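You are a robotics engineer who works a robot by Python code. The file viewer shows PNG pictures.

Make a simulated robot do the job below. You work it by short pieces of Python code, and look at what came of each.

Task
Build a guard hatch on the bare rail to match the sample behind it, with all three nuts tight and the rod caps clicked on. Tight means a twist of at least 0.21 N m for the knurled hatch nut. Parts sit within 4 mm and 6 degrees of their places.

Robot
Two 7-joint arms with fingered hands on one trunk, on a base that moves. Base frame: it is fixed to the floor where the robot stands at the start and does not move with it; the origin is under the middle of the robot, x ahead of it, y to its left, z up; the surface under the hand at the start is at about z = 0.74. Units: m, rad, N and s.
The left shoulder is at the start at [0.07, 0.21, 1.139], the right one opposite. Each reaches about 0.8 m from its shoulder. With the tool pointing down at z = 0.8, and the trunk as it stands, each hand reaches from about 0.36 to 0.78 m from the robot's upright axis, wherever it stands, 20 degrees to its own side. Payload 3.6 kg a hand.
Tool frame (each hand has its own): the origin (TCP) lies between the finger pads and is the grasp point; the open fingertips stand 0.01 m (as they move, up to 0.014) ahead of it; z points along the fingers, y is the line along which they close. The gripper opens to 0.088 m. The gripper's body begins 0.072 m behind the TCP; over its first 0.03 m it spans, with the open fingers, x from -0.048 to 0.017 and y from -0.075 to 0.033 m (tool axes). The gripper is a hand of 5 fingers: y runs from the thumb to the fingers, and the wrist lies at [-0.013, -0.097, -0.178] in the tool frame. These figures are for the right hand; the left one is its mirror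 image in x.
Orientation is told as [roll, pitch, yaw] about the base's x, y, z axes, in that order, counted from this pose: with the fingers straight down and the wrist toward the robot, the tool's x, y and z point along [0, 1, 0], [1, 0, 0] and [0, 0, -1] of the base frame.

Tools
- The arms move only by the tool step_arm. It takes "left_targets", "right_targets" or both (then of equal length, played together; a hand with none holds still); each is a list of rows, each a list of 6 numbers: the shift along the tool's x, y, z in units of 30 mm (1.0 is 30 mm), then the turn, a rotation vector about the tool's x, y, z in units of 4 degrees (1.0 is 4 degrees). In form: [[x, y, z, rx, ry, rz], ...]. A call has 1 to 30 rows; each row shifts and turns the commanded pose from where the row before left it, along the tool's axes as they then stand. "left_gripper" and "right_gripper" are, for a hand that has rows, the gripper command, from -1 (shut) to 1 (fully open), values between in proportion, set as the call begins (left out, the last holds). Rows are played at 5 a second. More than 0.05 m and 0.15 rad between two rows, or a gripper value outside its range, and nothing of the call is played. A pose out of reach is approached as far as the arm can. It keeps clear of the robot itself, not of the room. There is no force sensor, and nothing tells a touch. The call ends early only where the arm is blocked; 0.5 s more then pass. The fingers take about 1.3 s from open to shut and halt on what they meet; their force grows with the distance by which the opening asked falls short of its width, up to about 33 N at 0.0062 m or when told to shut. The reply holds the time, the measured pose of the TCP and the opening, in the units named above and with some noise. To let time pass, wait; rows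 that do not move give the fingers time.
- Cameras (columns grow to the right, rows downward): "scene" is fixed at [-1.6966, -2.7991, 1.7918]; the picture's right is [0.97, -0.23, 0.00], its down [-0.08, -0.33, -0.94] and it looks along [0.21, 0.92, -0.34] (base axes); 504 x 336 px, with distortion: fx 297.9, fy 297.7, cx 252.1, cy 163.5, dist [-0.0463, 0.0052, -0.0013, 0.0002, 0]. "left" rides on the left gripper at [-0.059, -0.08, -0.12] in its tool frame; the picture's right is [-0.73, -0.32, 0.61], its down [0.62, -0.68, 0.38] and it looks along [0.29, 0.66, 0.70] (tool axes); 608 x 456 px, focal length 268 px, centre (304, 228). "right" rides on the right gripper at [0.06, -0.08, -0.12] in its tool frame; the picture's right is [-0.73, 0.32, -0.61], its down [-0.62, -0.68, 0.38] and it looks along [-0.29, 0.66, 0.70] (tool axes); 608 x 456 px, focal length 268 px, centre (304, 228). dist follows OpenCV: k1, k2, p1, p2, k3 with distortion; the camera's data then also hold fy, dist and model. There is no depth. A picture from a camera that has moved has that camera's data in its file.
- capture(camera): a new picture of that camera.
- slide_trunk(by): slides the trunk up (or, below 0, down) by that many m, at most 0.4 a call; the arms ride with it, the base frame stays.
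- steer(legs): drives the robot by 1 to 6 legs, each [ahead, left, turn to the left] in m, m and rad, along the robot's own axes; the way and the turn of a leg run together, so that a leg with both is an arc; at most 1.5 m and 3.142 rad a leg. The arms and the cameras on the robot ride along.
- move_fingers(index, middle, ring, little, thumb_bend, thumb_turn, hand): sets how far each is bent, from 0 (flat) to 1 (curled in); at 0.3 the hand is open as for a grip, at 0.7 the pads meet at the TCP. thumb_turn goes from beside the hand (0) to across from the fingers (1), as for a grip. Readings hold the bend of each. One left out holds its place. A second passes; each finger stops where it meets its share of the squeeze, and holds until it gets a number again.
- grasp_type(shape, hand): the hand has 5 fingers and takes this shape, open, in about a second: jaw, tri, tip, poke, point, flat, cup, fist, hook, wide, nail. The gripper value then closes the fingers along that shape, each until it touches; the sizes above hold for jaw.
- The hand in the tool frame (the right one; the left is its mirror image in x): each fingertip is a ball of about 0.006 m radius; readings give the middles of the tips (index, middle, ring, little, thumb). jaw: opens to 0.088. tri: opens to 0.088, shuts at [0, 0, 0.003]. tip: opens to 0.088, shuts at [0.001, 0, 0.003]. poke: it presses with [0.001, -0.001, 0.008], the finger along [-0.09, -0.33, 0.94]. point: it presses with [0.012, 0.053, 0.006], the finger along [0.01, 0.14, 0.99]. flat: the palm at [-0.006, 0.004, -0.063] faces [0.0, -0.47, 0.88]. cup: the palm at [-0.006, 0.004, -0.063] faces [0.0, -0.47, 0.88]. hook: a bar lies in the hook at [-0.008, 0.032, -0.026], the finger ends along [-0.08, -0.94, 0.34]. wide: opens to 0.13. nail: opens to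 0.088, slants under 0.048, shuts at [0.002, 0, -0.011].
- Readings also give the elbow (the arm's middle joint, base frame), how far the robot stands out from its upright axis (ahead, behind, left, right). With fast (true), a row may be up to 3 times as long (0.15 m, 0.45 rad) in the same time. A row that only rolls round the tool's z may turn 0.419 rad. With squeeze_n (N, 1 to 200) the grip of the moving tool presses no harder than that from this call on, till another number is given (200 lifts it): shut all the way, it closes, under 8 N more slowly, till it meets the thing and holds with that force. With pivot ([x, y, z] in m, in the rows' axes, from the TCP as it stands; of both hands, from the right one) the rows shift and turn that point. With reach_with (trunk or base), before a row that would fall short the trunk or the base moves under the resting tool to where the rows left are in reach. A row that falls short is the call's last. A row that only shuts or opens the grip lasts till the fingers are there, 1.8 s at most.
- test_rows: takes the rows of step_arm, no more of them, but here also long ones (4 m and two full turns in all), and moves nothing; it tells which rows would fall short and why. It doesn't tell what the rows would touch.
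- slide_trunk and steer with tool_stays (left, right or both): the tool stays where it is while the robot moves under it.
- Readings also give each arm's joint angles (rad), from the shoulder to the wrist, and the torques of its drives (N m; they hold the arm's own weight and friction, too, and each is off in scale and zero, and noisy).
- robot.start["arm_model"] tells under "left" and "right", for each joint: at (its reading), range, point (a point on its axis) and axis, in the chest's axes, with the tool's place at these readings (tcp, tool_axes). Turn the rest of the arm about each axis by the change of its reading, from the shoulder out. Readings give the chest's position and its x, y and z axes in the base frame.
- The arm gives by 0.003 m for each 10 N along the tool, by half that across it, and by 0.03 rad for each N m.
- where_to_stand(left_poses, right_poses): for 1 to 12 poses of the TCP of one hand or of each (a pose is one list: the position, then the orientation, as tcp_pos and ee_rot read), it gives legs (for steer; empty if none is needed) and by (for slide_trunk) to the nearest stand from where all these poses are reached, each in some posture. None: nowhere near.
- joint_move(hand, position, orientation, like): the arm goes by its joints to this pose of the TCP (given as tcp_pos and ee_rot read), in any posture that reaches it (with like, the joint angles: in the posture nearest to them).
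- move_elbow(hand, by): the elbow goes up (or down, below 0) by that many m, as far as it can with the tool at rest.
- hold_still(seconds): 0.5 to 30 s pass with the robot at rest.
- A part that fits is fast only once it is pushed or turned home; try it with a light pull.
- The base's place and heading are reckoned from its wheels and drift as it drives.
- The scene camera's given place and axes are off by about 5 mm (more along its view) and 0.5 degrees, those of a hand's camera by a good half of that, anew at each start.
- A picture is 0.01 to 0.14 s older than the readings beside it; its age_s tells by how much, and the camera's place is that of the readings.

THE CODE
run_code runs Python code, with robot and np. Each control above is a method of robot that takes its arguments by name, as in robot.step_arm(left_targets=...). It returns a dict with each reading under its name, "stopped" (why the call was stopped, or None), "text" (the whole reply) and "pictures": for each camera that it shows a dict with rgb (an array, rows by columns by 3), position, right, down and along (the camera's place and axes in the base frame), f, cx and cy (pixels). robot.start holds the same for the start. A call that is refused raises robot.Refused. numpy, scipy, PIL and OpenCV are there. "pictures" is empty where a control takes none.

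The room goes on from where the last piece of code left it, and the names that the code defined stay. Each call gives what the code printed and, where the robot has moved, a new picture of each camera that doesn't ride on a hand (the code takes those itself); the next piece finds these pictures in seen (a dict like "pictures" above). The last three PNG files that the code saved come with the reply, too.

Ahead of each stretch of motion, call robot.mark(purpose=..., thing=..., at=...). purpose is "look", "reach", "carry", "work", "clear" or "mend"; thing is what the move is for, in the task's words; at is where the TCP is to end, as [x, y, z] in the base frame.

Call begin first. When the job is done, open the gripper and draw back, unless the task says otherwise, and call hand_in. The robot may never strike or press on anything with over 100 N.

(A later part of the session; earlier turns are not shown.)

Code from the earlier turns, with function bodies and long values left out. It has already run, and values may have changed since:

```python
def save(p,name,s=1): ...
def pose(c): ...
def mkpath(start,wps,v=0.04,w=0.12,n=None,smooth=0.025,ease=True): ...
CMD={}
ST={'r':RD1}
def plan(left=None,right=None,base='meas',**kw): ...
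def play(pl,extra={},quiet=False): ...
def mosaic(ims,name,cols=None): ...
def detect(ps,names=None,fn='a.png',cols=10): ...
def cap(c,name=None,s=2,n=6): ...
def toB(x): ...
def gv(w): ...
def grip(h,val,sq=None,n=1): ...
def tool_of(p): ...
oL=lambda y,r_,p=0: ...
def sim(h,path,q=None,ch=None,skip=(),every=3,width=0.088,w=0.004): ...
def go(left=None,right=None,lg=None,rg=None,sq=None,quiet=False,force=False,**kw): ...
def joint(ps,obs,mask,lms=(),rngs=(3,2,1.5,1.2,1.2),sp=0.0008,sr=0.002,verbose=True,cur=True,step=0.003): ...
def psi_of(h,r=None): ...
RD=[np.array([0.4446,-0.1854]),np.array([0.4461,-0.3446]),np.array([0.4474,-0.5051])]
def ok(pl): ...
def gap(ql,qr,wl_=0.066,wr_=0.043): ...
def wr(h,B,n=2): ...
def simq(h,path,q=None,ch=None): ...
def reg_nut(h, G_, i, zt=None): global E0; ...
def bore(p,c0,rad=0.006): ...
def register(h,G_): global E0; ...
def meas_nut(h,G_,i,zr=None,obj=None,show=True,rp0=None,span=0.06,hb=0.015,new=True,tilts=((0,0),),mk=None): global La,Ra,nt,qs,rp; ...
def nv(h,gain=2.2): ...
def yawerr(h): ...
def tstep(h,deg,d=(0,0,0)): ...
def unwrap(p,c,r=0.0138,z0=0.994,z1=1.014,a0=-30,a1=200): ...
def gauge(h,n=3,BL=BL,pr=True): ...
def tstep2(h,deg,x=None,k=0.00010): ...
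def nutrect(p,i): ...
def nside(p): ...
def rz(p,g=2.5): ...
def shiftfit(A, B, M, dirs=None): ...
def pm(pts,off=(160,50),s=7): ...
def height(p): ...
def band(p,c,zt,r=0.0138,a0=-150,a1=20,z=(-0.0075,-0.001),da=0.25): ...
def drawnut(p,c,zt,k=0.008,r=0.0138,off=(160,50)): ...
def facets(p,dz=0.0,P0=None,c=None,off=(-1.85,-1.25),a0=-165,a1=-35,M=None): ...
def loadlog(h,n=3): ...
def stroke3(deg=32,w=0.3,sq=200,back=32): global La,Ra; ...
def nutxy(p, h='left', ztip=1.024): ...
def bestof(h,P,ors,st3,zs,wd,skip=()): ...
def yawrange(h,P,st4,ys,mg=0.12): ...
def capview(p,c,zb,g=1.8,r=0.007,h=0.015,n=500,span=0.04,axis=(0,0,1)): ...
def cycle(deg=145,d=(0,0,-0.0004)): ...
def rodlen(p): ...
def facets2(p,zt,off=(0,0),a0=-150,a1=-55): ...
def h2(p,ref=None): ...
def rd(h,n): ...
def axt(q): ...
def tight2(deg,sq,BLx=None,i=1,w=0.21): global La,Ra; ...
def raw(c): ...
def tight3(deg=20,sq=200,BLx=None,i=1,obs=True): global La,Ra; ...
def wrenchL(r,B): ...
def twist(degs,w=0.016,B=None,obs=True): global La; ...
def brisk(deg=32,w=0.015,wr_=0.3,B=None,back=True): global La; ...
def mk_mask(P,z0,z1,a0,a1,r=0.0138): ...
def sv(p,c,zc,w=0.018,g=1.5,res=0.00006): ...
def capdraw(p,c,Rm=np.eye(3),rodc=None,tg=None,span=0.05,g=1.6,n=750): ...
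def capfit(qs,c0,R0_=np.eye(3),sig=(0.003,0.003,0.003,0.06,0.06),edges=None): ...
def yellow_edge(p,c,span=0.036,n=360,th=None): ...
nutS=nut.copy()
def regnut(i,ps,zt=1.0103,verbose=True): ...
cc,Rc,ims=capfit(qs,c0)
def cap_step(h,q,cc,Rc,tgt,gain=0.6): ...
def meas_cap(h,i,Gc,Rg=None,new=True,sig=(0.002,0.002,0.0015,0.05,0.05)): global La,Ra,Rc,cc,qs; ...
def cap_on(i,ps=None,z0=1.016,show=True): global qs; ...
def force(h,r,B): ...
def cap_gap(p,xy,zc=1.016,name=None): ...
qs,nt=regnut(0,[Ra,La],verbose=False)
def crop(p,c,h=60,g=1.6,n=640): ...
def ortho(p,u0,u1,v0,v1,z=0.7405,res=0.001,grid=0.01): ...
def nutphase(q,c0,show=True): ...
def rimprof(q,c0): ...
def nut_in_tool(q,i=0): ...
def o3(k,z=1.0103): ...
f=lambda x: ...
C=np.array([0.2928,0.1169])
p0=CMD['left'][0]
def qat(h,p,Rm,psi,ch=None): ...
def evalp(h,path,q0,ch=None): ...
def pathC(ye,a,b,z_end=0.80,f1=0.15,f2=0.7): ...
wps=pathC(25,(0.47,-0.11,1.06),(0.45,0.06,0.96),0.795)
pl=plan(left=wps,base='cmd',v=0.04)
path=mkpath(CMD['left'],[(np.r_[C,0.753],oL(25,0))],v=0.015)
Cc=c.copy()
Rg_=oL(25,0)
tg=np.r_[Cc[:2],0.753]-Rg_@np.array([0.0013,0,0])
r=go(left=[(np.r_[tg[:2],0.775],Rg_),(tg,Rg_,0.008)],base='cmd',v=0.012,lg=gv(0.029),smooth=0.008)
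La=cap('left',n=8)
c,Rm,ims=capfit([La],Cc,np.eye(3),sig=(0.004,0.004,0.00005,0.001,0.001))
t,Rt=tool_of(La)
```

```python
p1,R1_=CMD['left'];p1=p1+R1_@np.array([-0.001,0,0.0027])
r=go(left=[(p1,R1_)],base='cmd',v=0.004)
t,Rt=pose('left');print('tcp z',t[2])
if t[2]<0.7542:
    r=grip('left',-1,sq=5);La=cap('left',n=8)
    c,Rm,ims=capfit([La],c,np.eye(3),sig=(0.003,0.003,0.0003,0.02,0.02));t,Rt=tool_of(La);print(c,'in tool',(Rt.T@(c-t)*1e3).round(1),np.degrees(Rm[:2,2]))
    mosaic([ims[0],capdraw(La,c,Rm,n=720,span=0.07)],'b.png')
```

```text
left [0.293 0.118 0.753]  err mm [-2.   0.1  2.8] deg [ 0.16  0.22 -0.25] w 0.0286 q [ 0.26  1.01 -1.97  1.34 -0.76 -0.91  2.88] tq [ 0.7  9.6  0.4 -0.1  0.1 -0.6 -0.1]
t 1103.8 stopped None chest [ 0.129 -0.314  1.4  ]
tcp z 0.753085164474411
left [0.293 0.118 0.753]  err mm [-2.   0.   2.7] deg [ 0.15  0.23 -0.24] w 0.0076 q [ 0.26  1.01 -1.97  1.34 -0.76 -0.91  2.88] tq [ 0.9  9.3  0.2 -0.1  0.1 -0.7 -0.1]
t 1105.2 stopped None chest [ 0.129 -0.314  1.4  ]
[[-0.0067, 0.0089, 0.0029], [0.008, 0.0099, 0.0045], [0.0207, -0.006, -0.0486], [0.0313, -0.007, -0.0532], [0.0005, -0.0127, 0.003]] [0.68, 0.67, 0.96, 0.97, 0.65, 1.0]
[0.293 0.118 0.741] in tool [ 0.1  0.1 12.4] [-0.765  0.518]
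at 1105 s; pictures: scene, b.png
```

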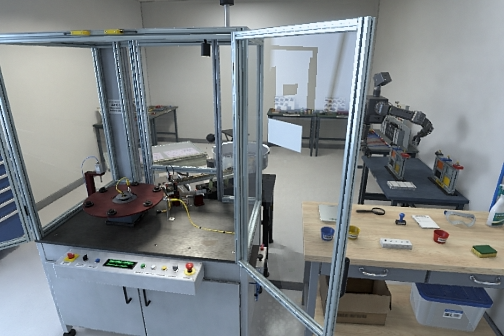

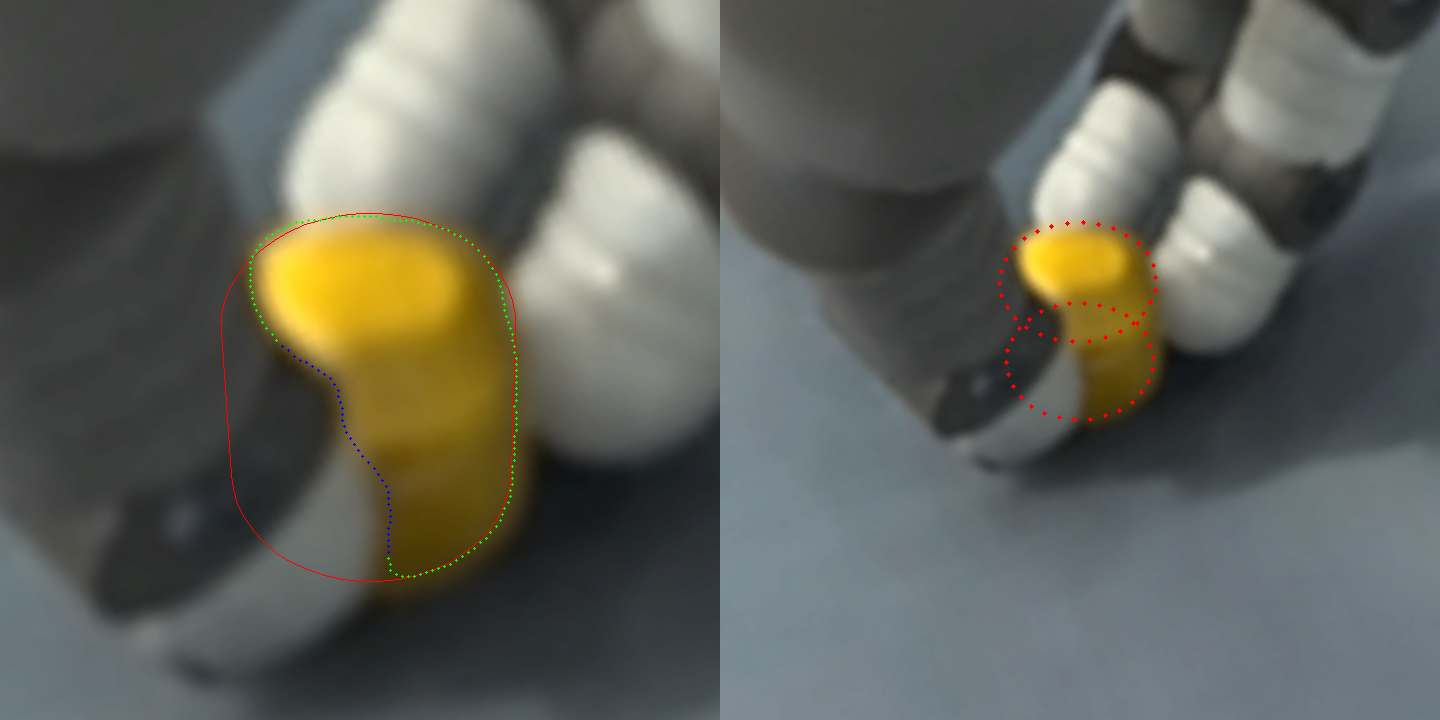

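```python
GC=Rt.T@(c-t);RG=Rt.T@np.eye(3)
Rh=oL(-60,0);hov=np.r_[RD[1],1.034]-Rh@GC;p1=CMD['left'][0]
wps=[(np.r_[p1[:2],0.775],oL(25,0),0.008),(np.r_[p1[:2]+[0.01,0],0.85],oL(22,0),0.025),(np.array([0.45,0.06,0.96]),oL(-3,0)),(np.array([0.48,-0.10,1.07]),oL(-48,0)),(np.array([0.46,-0.24,1.08]),oL(-58,0)),(np.r_[hov[:2],1.072],Rh),(hov,Rh,0.01)]
pl=plan(left=wps,base='cmd',v=0.035,smooth=0.02);q0=np.array(ST['r']['left_joint angles']);q,s,Q=evalp('left',pl['left'],q0);print(len(pl['left']),q.round(2),s)
sim('left',pl['left'],width=0.012,every=0);qr=np.array(ST['r']['right_joint angles']);print(min(gap(x,qr,0.012,0.03) for x in Q[-10:]));print([np.round(x[0],3).tolist() for x in pl['left'][-14:]])
if min(gap(x,qr,0.012,0.03) for x in Q[-10:])[0]>0.02 and ok(pl):
    robot.mark(purpose='carry',thing='rod cap',at=toB(np.r_[RD[1],1.028]))
    r=play(pl);print(r['left_fingertips'],psi_of('left'));GC,RG=meas_cap('left',1,GC,RG)
```

```text
31 [ 0.74  0.55 -1.43  2.23  0.49 -1.17  0.56] err 0.000 mg 0.10 min|q6| 0.48 dq 0.25
worst [((0.016, 'thumb', 30), 'rod2'), ((0.029, 'thumb', 30), 'nut2'), ((0.042, 'thumb', 30), 'f_blue'), ((0.047, 'thumb', 22), 'rod1')]
(0.086, 'kn', 'fing')
[[0.469, -0.044, 1.031], [0.474, -0.068, 1.048], [0.477, -0.093, 1.063], [0.477, -0.122, 1.071], [0.472, -0.155, 1.074], [0.467, -0.189, 1.076], [0.462, -0.223, 1.078], [0.458, -0.256, 1.078], [0.453, -0.29, 1.076], [0.449, -0.322, 1.073], [0.446, -0.342, 1.068], [0.446, -0.345, 1.059], [0.446, -0.345, 1.05], [0.446, -0.345, 1.046]]
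left [ 0.444 -0.347  1.049]  err mm [-2.4 -2.   2.3] deg [-0.02  0.24 -0.14] w 0.0064 q [ 0.96  0.56 -1.65  2.25  0.49 -1.09  0.76] tq [ 7.8  1.7  3.6  2.3 -0.1  0.5 -0.1]
t 1111.9 stopped None chest [ 0.13  -0.316  1.399]
[[-0.0074, 0.0069, 0.0029], [0.0069, 0.0086, 0.0021], [0.0207, -0.0056, -0.0531], [0.0311, -0.0056, -0.0576], [0.0005, -0.0127, 0.003]] (0, 72, 0.26)
cap bottom off [-1.5 -1.5] z 1.0361 top leans [-0.8  1. ] in tool [ 0.1 -0.2 13.1]
at 1112 s; pictures: scene, m.png
```

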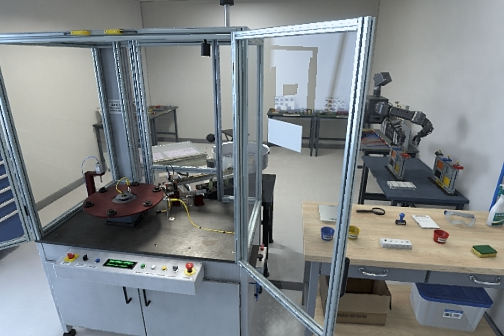

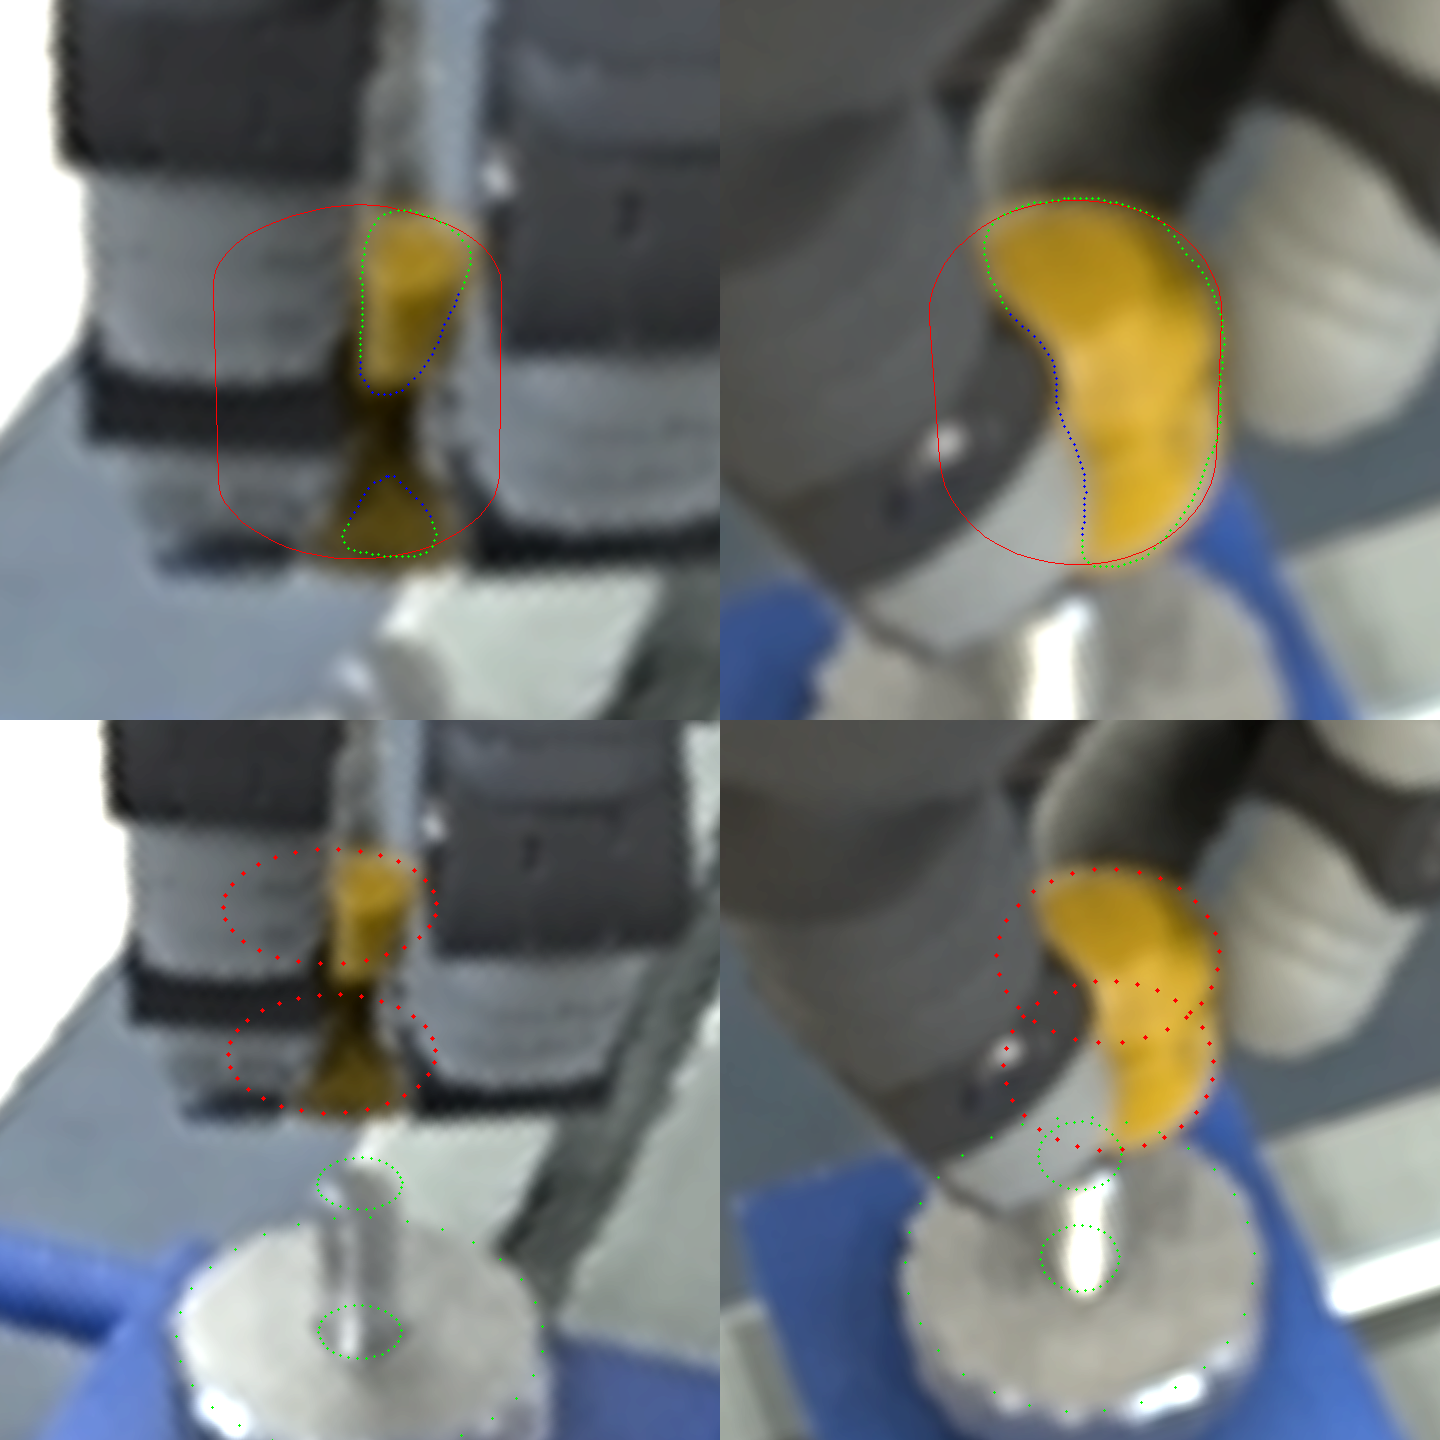

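```python
robot.mark(purpose='carry',thing='rod cap',at=toB(np.r_[RD[1],1.028]))
r=go(left=[cap_step('left',qs[1],cc,Rc,np.r_[RD[1]+[0.0003,0.0003],1.027],0.5)],base='cmd',v=0.004,w=0.03);print(r['left_fingertips']);GC,RG=meas_cap('left',1,GC,RG)
```

```text
left [ 0.445 -0.345  1.04 ]  err mm [-2.9 -1.9  2.4] deg [ 0.02 -0.04 -0.17] w 0.0064 q [ 0.95  0.56 -1.66  2.23  0.48 -1.08  0.75] tq [ 8.   2.1  3.4  1.8 -0.1  0.6 -0.1]
t 1112.9 stopped None chest [ 0.13  -0.316  1.399]
[[-0.0074, 0.0069, 0.0029], [0.0069, 0.0086, 0.0021], [0.0207, -0.0056, -0.0531], [0.0311, -0.0056, -0.0576], [0.0005, -0.0127, 0.003]]
cap bottom off [-0.9  0.8] z 1.0274 top leans [-0.3  1. ] in tool [-0.3 -0.5 12.6]
at 1113 s; pictures: scene, m.png
```

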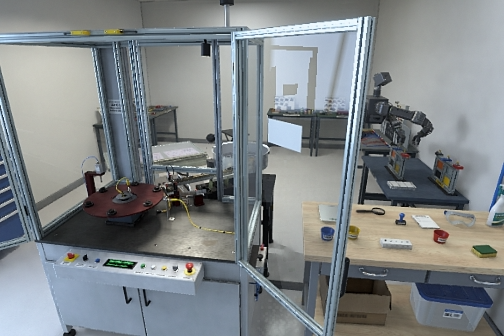

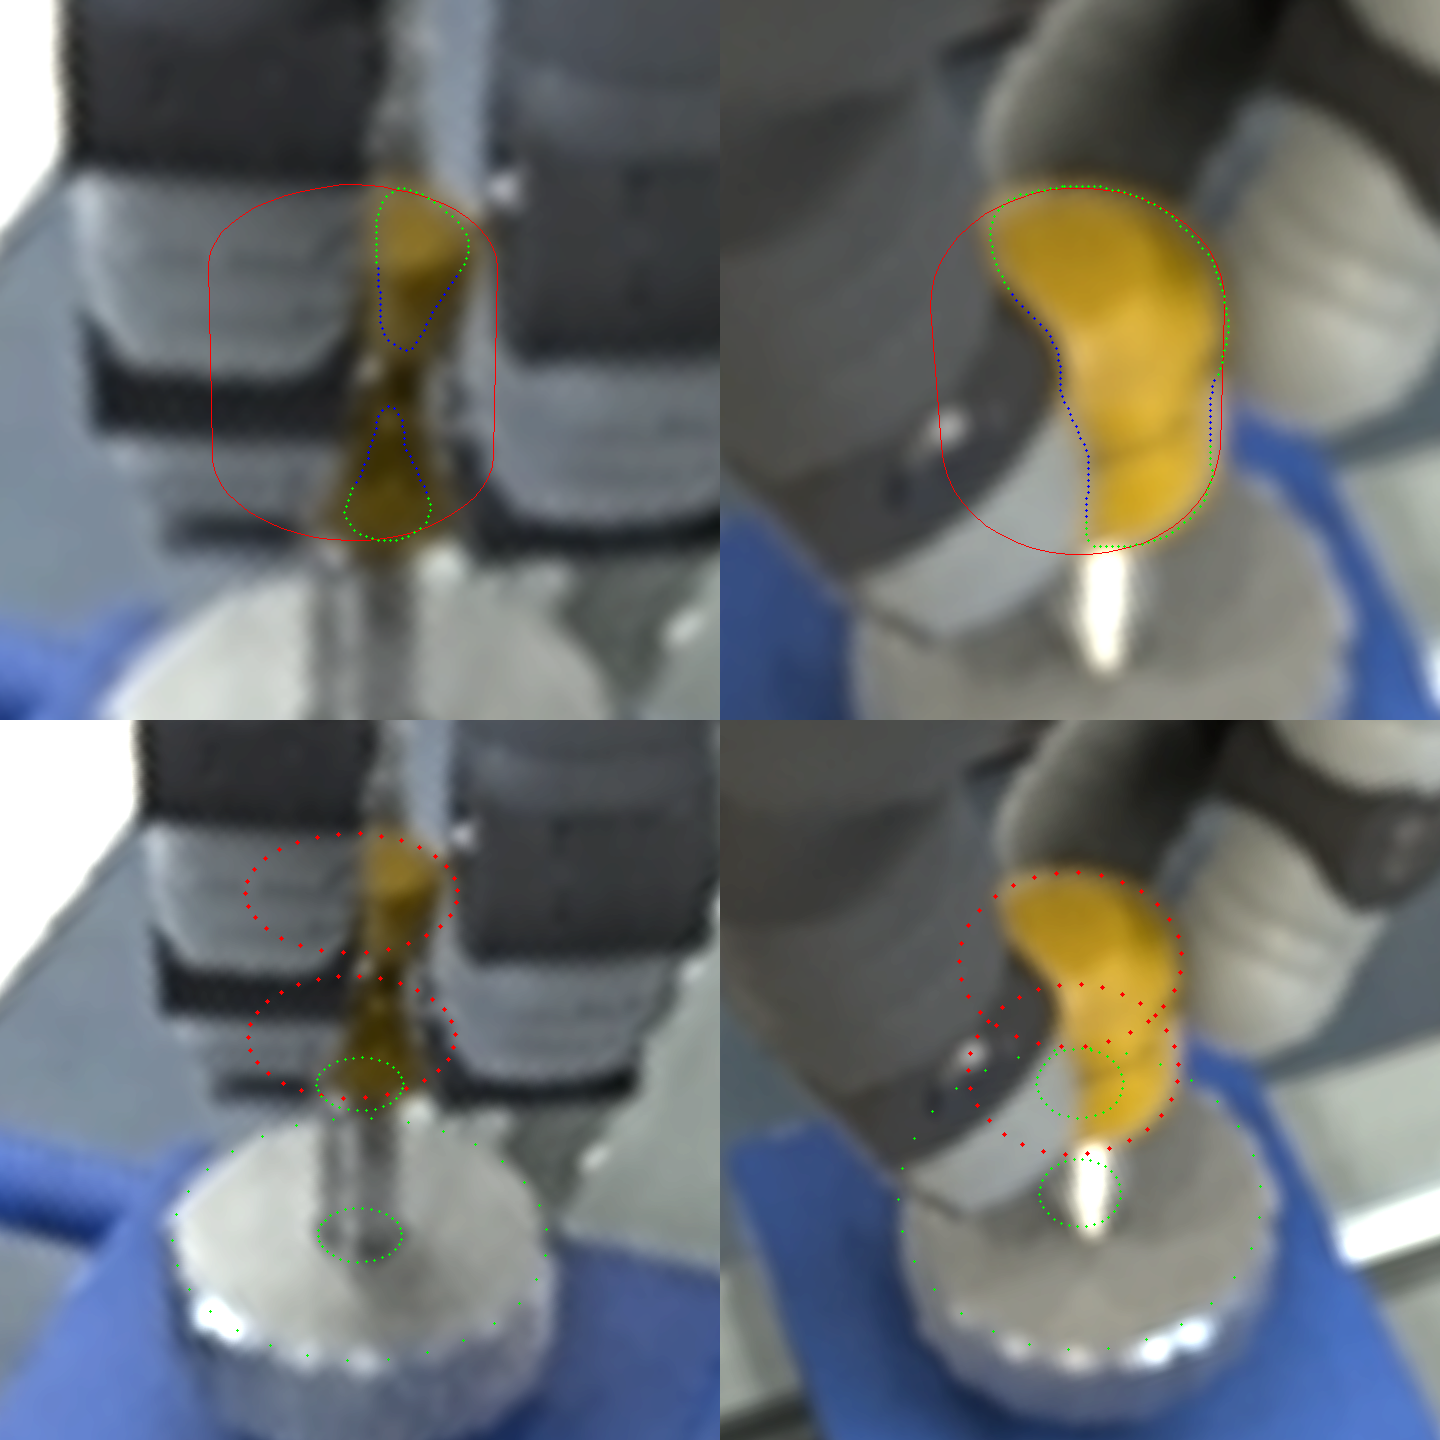

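```python
def regnut(i,ps,zt=1.0103,verbose=True):
    o=nutS.copy(c=np.r_[RD[i],zt],R=np.eye(3));o.free=np.zeros(6,bool)
    def mk(pp,uv,X):
        im=np.asarray(pp['rgb']).astype(float);u=np.clip(uv.round().astype(int),0,[607,455]);c=im[u[:,1],u[:,0]];return (np.minimum(c[:,0],c[:,1])-c[:,2]>25)
    q_,F_=joint(ps,[o],mk,[],rngs=(4.0,3.0,2.5,1.8,1.2,1.2),cur=False,step=0.0012,sp=0.0005,sr=0.02,verbose=verbose);return q_,F_['nut']
GC,RG=meas_cap('left',1,GC,RG,new=False)
```

```text
cap bottom off [0.4 1.1] z 1.0273 top leans [-1.6  3.7] in tool [-0.2  0.1 12.9]
at 1113 s; pictures: m.png
```

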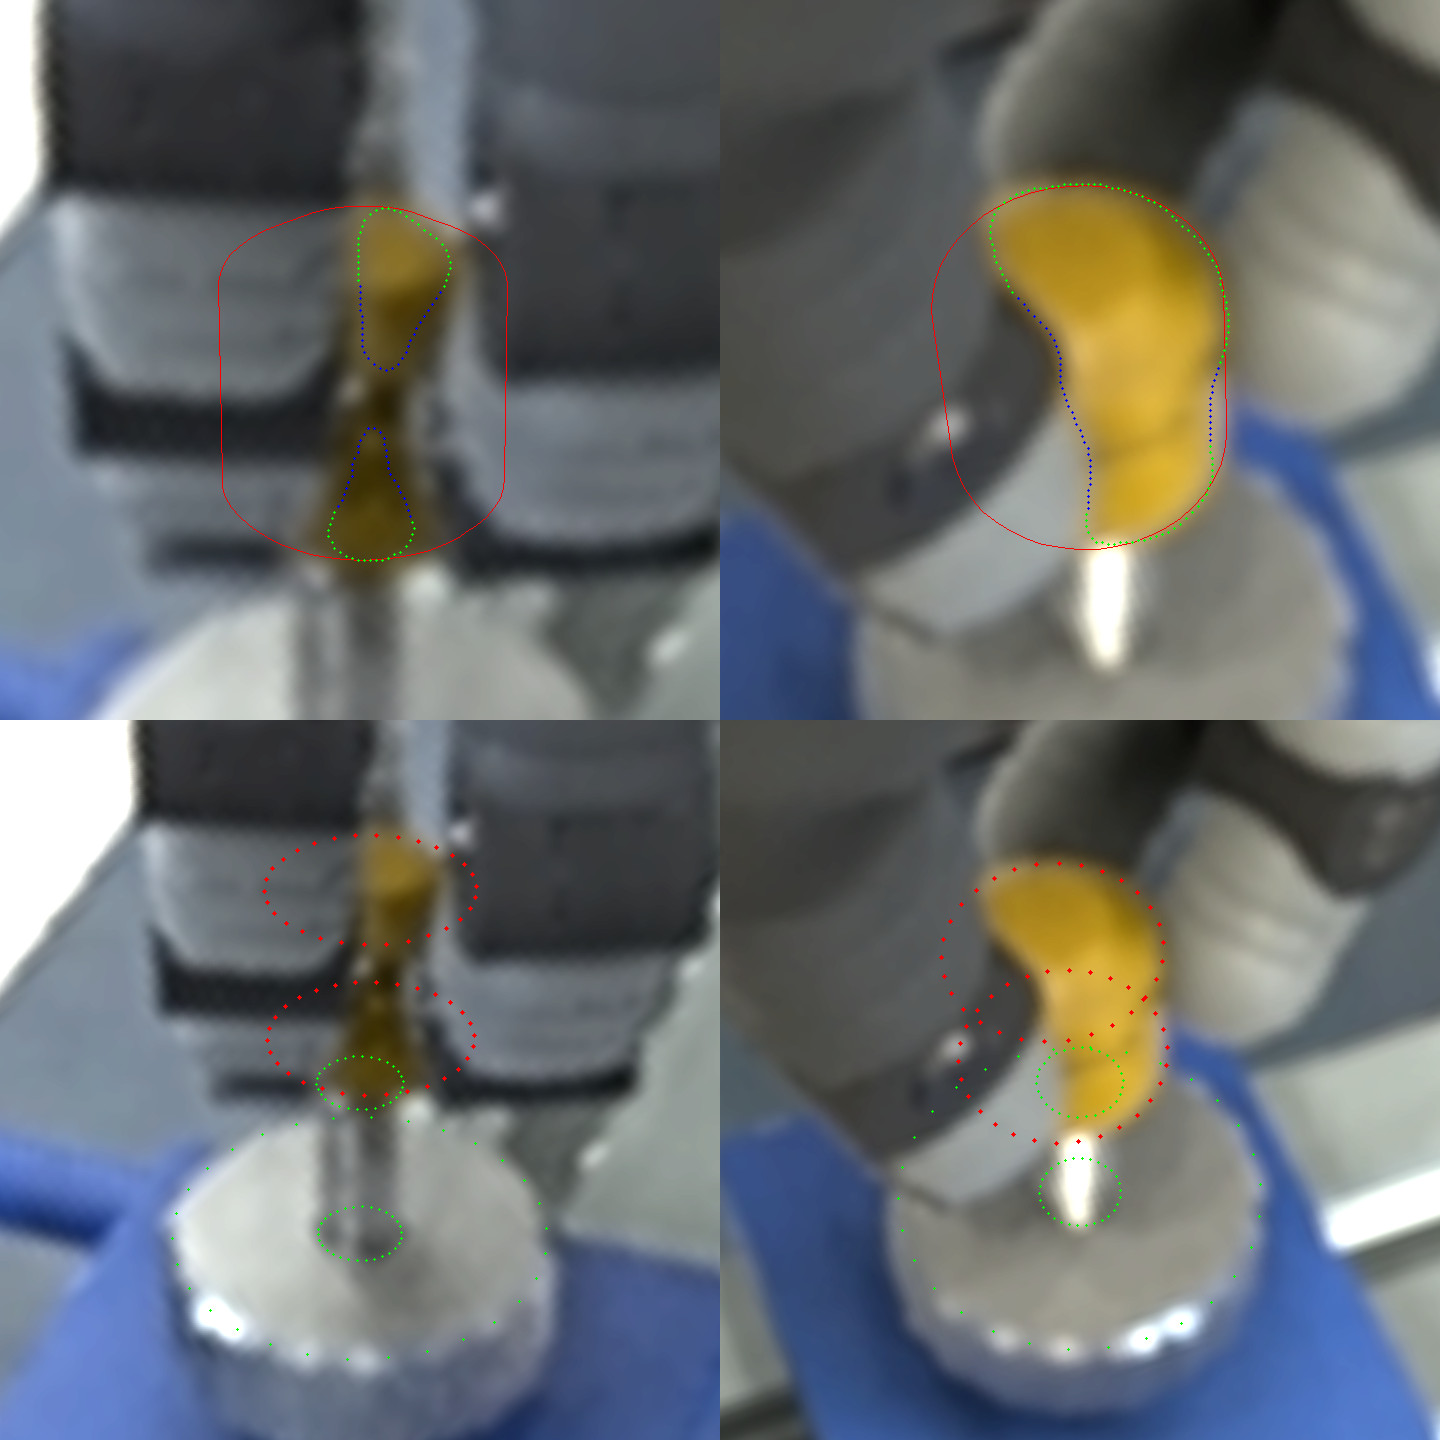

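```python
p1,R1_=CMD['left'];B0=np.array(ST['r']['left_joint torques']);d=np.array([-0.0002,-0.0013,0])
robot.mark(purpose='carry',thing='rod cap',at=toB(np.r_[RD[1],1.029]))
r=go(left=[(p1+d+[0,0,-0.0012],R1_),(p1+d+[0,0,-0.0108],R1_)],base='cmd',v=0.0022,smooth=0);print(r['left_fingertips'],force('left',r,B0));GC2,RG2=meas_cap('left',1,GC,None)
```

```text
left [ 0.445 -0.345  1.031]  err mm [-2.7 -0.6  4.5] deg [-0.02  0.01 -0.15] w 0.0064 q [ 0.93  0.56 -1.67  2.21  0.46 -1.05  0.74] tq [ 8.8  1.8  3.6  2.  -0.1  0.1 -0.1]
t 1114.9 stopped None chest [ 0.13  -0.316  1.399]
[[-0.0074, 0.0069, 0.0029], [0.0069, 0.0086, 0.0021], [0.0207, -0.0056, -0.0531], [0.0311, -0.0056, -0.0576], [0.0005, -0.0127, 0.003]] [-0.1  2.3  2.1]
cap bottom off [-1.3 -0.8] z 1.0172 top leans [2.4 0.7] in tool [-0.   0.2 13.9]
at 1115 s; pictures: scene, m.png
```

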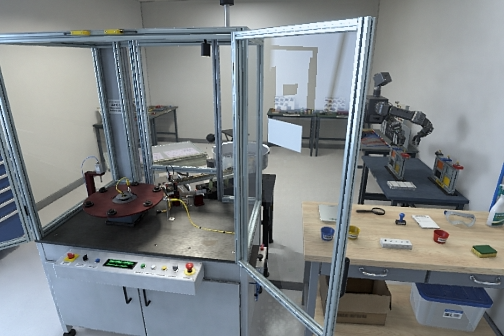

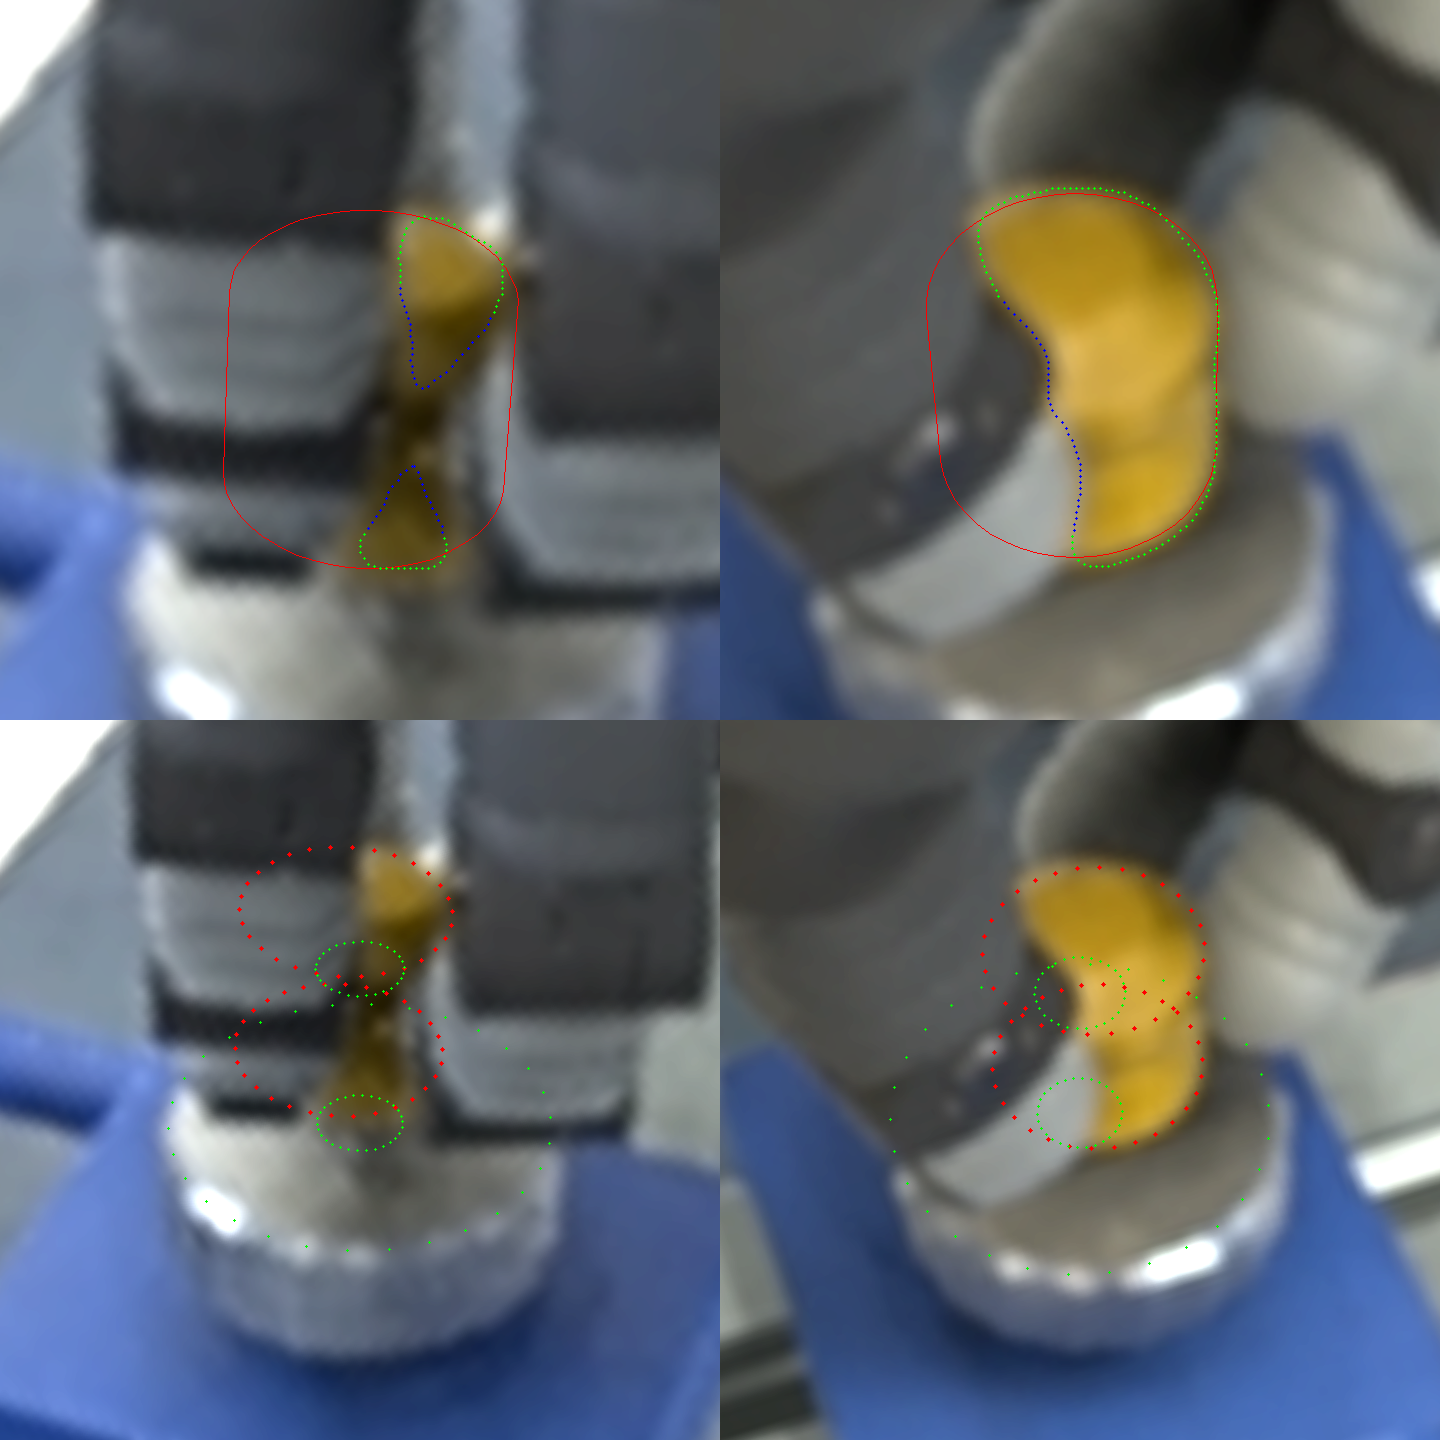

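```python
robot.mark(purpose='work',thing='rod cap',at=toB(np.r_[RD[1],1.032]))
r=grip('left',gv(0.024));p1,R1_=CMD['left']
r=go(left=[(np.r_[p1[:2],1.0465],R1_)],base='cmd',v=0.006)
La=cap('left',n=8);Ra=cap('right',n=8)
mosaic([cap_gap(Ra,RD[1]),cap_gap(La,RD[1])],'b.png')
print(r['left_fingertips'])
```

```text
left [ 0.445 -0.345  1.029]  err mm [-2.2 -1.2  2.8] deg [-0.05 -0.01 -0.09] w 0.0216 q [ 0.93  0.56 -1.67  2.2   0.46 -1.05  0.74] tq [ 8.4  1.5  3.4  2.6 -0.   0.5 -0.1]
t 1116.4 stopped None chest [ 0.13  -0.316  1.399]
[[-0.0069, 0.0182, 0.0034], [0.0074, 0.0178, 0.003], [0.0211, -0.0044, -0.0479], [0.031, -0.0063, -0.0526], [-0.0006, -0.0184, 0.0032]] [0.59, 0.6, 0.96, 0.97, 0.61, 1.0]
left [ 0.446 -0.345  1.048]  err mm [-1.9 -0.5  1.1] deg [-0.02 -0.   -0.12] w 0.0216 q [ 0.96  0.56 -1.64  2.25  0.5  -1.09  0.75] tq [ 9.1  2.   3.6  2.4  0.   0.4 -0.1]
t 1117.9 stopped None chest [ 0.13  -0.316  1.399]
668 right el 39 d 0.27 gap 5.86
667 left el 57 d 0.18 gap 5.02
[[-0.0069, 0.0182, 0.0034], [0.0074, 0.0178, 0.003], [0.0205, -0.0065, -0.0475], [0.0295, -0.007, -0.0515], [-0.0006, -0.0184, 0.0032]]
at 1118 s; pictures: scene, b.png
```

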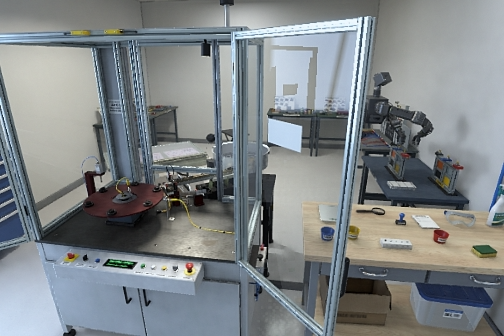

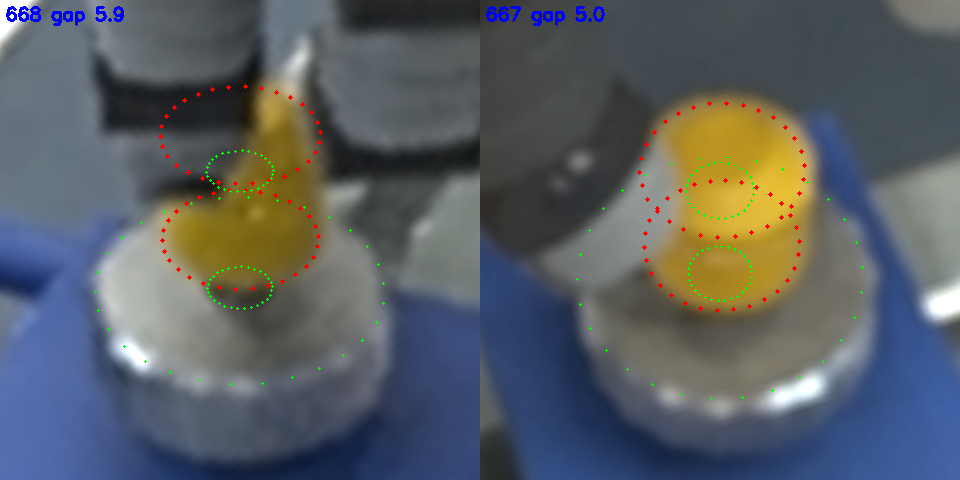

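```python
r=grip('left',-1,sq=25);p1,R1_=CMD['left'];La=cap('left',n=4);Ra=cap('right',n=4)
qs,nt=regnut(1,[Ra,La],verbose=False);t,Rt=tool_of(qs[1]);T3=np.array(r['left_fingertips'])[[0,1,4]];print('rod in tool',(Rt.T@(np.r_[RD[1],1.03]-t)*1e3).round(1),'tips mean',(T3.mean(0)*1e3).round(1))
r=go(left=[(np.r_[p1[:2],1.040],R1_)],base='cmd',v=0.004);B0=np.array(r['left_joint torques'])
r=go(left=[(np.r_[p1[:2],1.029],R1_)],base='cmd',v=0.003);print(r['left_fingertips'],force('left',r,B0))
La=cap('left',n=4);Ra=cap('right',n=4);mosaic([capdraw(q,np.r_[RD[1],1.0154],rodc=RD[1],span=0.06,n=640) for q in (Ra,La)],'b.png')
```

```text
left [ 0.446 -0.344  1.048]  err mm [-1.8 -0.3  1.2] deg [-0.02  0.   -0.12] w 0.0 q [ 0.96  0.56 -1.64  2.25  0.5  -1.09  0.74] tq [ 8.6  1.5  3.9  2.1 -0.1  0.4 -0.1]
t 1119.4 stopped None chest [ 0.13  -0.316  1.399]
[[-0.0075, 0.0007, 0.003], [0.0078, 0.0016, 0.0023], [0.0208, -0.0061, -0.0497], [0.0313, -0.0071, -0.0544], [-0.0001, 0.0014, 0.0016]] [0.7, 0.72, 0.97, 0.98, 0.7, 1.0]
rod in tool [-0.8 -0.1 17.8] tips mean [0.1 1.2 2.3]
left [ 0.447 -0.344  1.043]  err mm [-0.8  0.4  2.8] deg [-0.01 -0.07 -0.21] w 0.0 q [ 0.95  0.57 -1.65  2.24  0.49 -1.08  0.74] tq [ 8.   2.   3.3  1.8 -0.1  0.5 -0.1]
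t 1121.8 stopped None chest [ 0.13  -0.316  1.399]
left [ 0.443 -0.347  1.034]  err mm [-4.4 -2.8  5.2] deg [-0.22 -0.09 -0.13] w 0.0 q [ 0.93  0.56 -1.66  2.22  0.47 -1.06  0.74] tq [ 8.9  3.9  3.2  0.6 -0.1 -0.5 -0.2]
t 1124.4 stopped None chest [ 0.129 -0.317  1.4  ]
[[-0.0064, -0.0024, 0.0021], [0.0082, -0.0067, -0.0037], [0.0211, -0.0049, -0.0525], [0.0308, -0.0043, -0.0573], [-0.0003, 0.0152, -0.0061]] [1.3 5.3 0.4]
at 1125 s; pictures: scene, b.png
```

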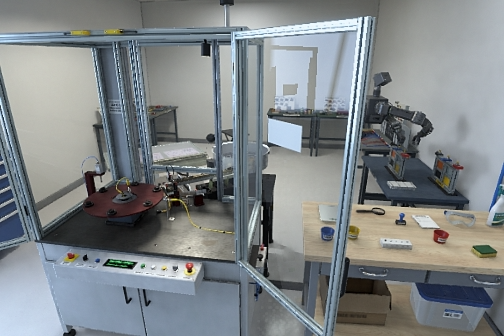

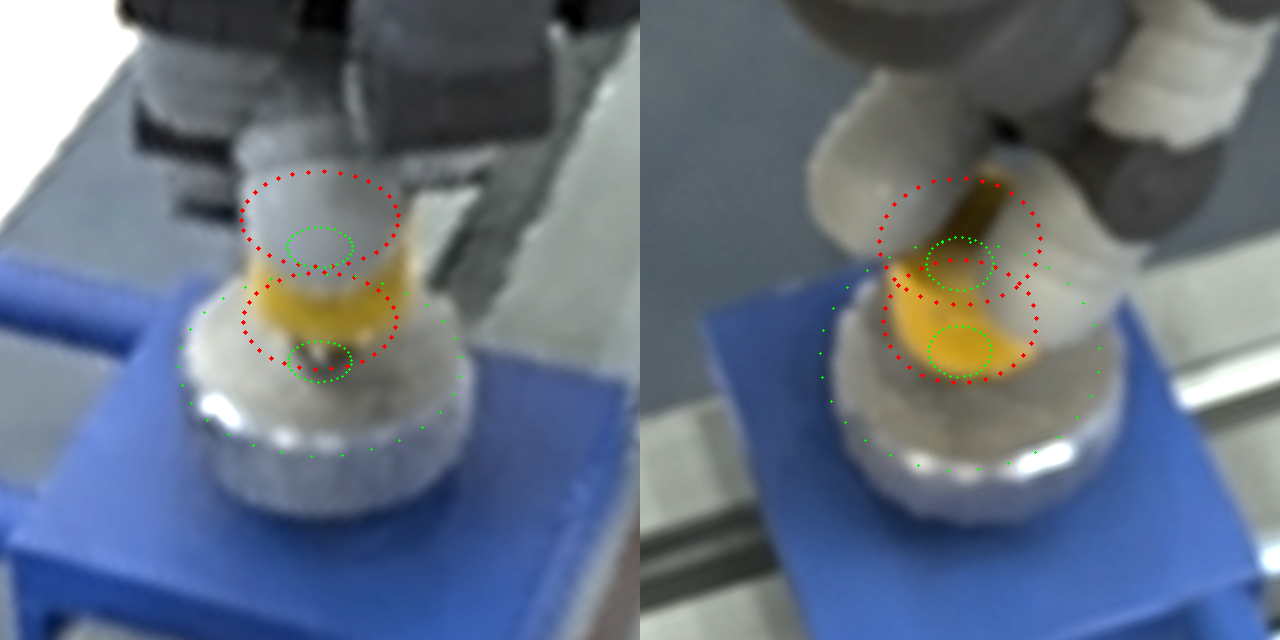

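```python
r=go(left=[(np.r_[p1[:2],1.0255],R1_)],base='cmd',v=0.002);print(r['left_fingertips'],force('left',r,B0),np.array(r['left_joint torques'])-B0)
La=cap('left',n=6);Ra=cap('right',n=8);qs,nt=regnut(1,[Ra,La],verbose=False);mosaic([capdraw(q,np.r_[RD[1],1.0154],rodc=RD[1],span=0.06,n=640) for q in qs],'b.png')
```

```text
left [ 0.443 -0.345  1.032]  err mm [-5.  -1.2  6.2] deg [-0.16  0.07 -0.11] w 0.0 q [ 0.92  0.56 -1.66  2.21  0.47 -1.06  0.74] tq [ 7.6  4.1  2.5 -1.3 -0.4 -1.4 -0.3]
t 1125.3 stopped None chest [ 0.129 -0.316  1.4  ]
[[-0.0062, -0.0035, 0.0006], [0.008, -0.0085, -0.0041], [0.0213, -0.0039, -0.0552], [0.0311, -0.0038, -0.0586], [-0.0007, 0.0164, -0.0058]] [ 3.6  5.3 -5.4] [-0.43  2.13 -0.77 -3.12 -0.34 -1.94 -0.18]
at 1129 s; pictures: scene, b.png
```

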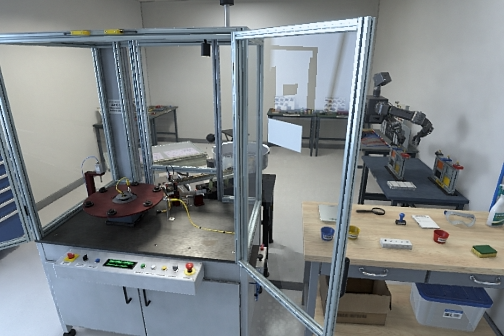

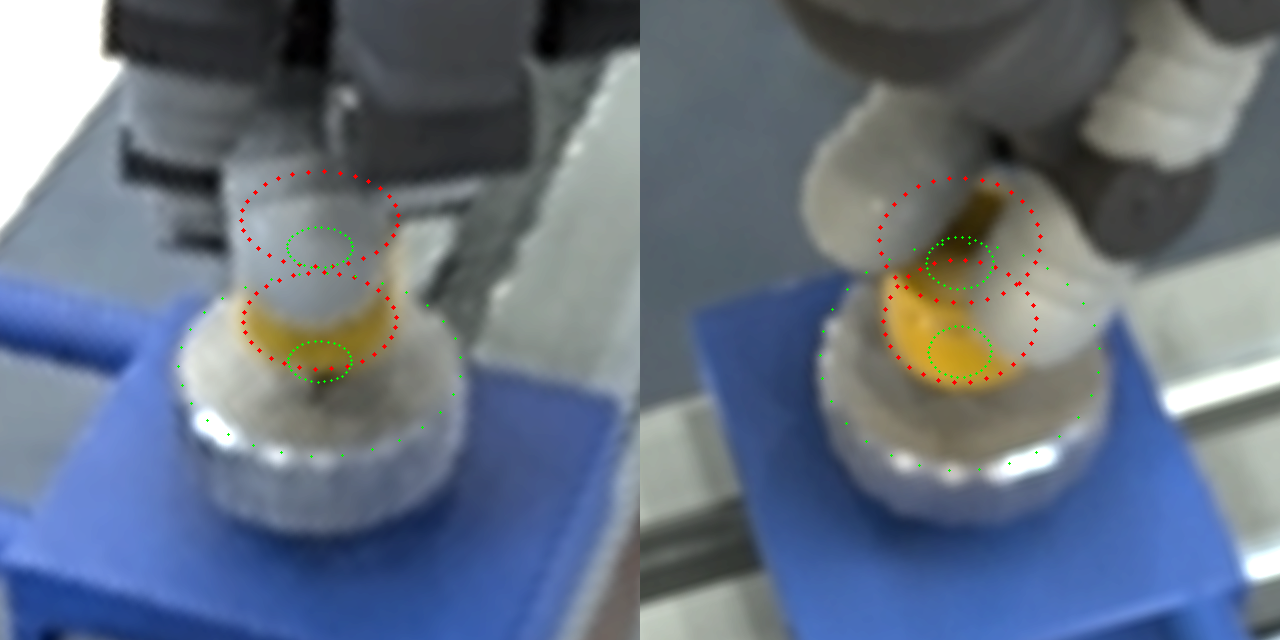

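```python
r=go(left=[(np.r_[p1[:2],1.0225],R1_)],base='cmd',v=0.002);print(r['left_fingertips'],force('left',r,B0),np.array(r['left_joint torques'])-B0)
r=go(left=[(np.r_[p1[:2],1.052],R1_)],base='cmd',v=0.008);print(r['left_fingertips'])
La=cap('left',n=8);Ra=cap('right',n=8)
mosaic([cap_gap(Ra,RD[1]),cap_gap(La,RD[1])],'b.png')
```

```text
left [ 0.444 -0.348  1.031]  err mm [-3.6 -3.4  8.9] deg [-0.26 -0.07 -0.25] w 0.0 q [ 0.92  0.56 -1.66  2.21  0.46 -1.05  0.74] tq [ 6.4  5.6  1.5 -1.5 -0.2 -1.9 -0.4]
t 1132.3 stopped None chest [ 0.128 -0.316  1.4  ]
[[-0.0062, -0.0035, 0.0006], [0.008, -0.0085, -0.0041], [0.0213, -0.0039, -0.0552], [0.0311, -0.0038, -0.0586], [-0.0007, 0.0164, -0.0058]] [ 2.5  8.  -6.6] [-1.63  3.68 -1.78 -3.3  -0.15 -2.4  -0.27]
left [ 0.445 -0.345  1.054]  err mm [-2.9 -0.5  2. ] deg [ 0.03  0.02 -0.18] w 0.0 q [ 0.98  0.56 -1.65  2.26  0.51 -1.1   0.76] tq [ 8.6  1.8  3.5  2.2 -0.1  0.3 -0.1]
t 1134.1 stopped None chest [ 0.13  -0.316  1.4  ]
[[-0.0059, -0.0037, 0.0003], [0.0083, -0.0079, -0.0034], [0.0213, -0.0039, -0.0552], [0.0311, -0.0038, -0.0586], [-0.0007, 0.0164, -0.0058]]
676 right el 39 d 0.27 gap 5.11
675 left el 58 d 0.19 gap 3.84
at 1135 s; pictures: scene, b.png
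```

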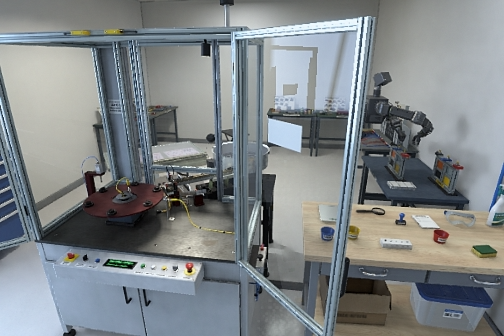

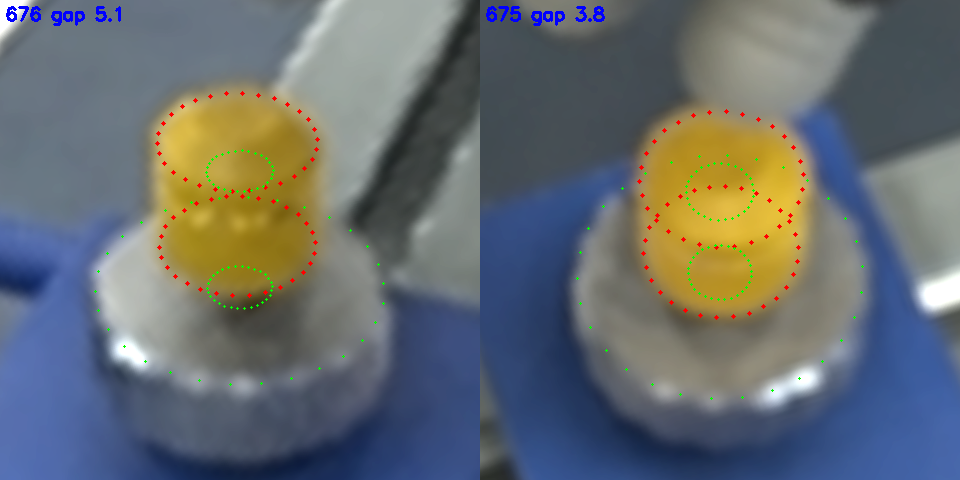

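```python
robot.mark(purpose='work',thing='rod cap',at=toB(np.r_[RD[1],1.033]))
r=grip('left',gv(0.026));T=np.array(r['left_fingertips'])
if T[4,1]<-0.016 and T[0,1]>0.016 and T[1,1]>0.016:
    r=go(left=[(np.r_[p1[:2],1.0235],R1_)],base='cmd',v=0.007)
    r=grip('left',-1,sq=5);B0=np.array(r['left_joint torques'])
    r=go(left=[(np.r_[p1[:2],1.032],R1_)],base='cmd',v=0.003);print(r['left_fingertips'],force('left',r,B0))
    La=cap('left',n=6);Ra=cap('right',n=8);qs,nt=regnut(1,[Ra,La],verbose=False);mosaic([capdraw(q,np.r_[RD[1],1.0154],rodc=RD[1],span=0.06,n=640) for q in qs],'b.png')
```

```text
left [ 0.445 -0.345  1.054]  err mm [-2.8 -0.5  1.9] deg [ 0.03  0.03 -0.19] w 0.0249 q [ 0.98  0.56 -1.65  2.26  0.51 -1.1   0.76] tq [ 8.3  1.4  3.6  2.  -0.1  0.4 -0.1]
t 1136.5 stopped None chest [ 0.13  -0.316  1.4  ]
[[-0.0077, 0.0187, 0.0028], [0.0076, 0.0191, 0.0031], [0.0207, -0.0059, -0.0455], [0.031, -0.0069, -0.0523], [-0.0002, -0.0205, 0.0025]] [0.58, 0.58, 0.95, 0.96, 0.59, 1.0]
left [ 0.445 -0.344  1.027]  err mm [-2.9 -0.2  3.7] deg [-0.01  0.04 -0.16] w 0.025 q [ 0.93  0.56 -1.67  2.2   0.45 -1.04  0.74] tq [ 8.1  1.9  3.4  2.1  0.   0.5 -0.1]
t 1138.2 stopped None chest [ 0.13  -0.316  1.4  ]
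left [ 0.445 -0.344  1.027]  err mm [-3.   0.2  3.6] deg [-0.02  0.06 -0.15] w 0.0065 q [ 0.93  0.56 -1.67  2.2   0.46 -1.04  0.74] tq [ 9.2  1.3  4.1  2.2 -0.2  0.6 -0.1]
t 1139.8 stopped None chest [ 0.13  -0.315  1.4  ]
[[-0.0074, 0.0099, 0.004], [0.0074, 0.0102, 0.003], [0.0213, -0.0064, -0.0493], [0.0308, -0.0074, -0.0553], [0.0002, -0.0114, 0.0033]] [0.66, 0.66, 0.98, 0.99, 0.67, 1.0]
left [ 0.445 -0.343  1.035]  err mm [-2.5  0.9  3.1] deg [ 0.05  0.08 -0.08] w 0.0069 q [ 0.94  0.56 -1.66  2.22  0.47 -1.06  0.74] tq [ 8.7  0.8  3.6  2.3 -0.   0.6 -0.1]
t 1141.4 stopped None chest [ 0.13  -0.314  1.399]
[[-0.0057, 0.0055, 0.0018], [0.0072, 0.0088, 0.0035], [0.0207, -0.0037, -0.0543], [0.0308, -0.0051, -0.0581], [-0.0001, -0.0084, 0.001]] [-0.9 -0.5 -0.9]
at 1141 s; pictures: scene, b.png
```

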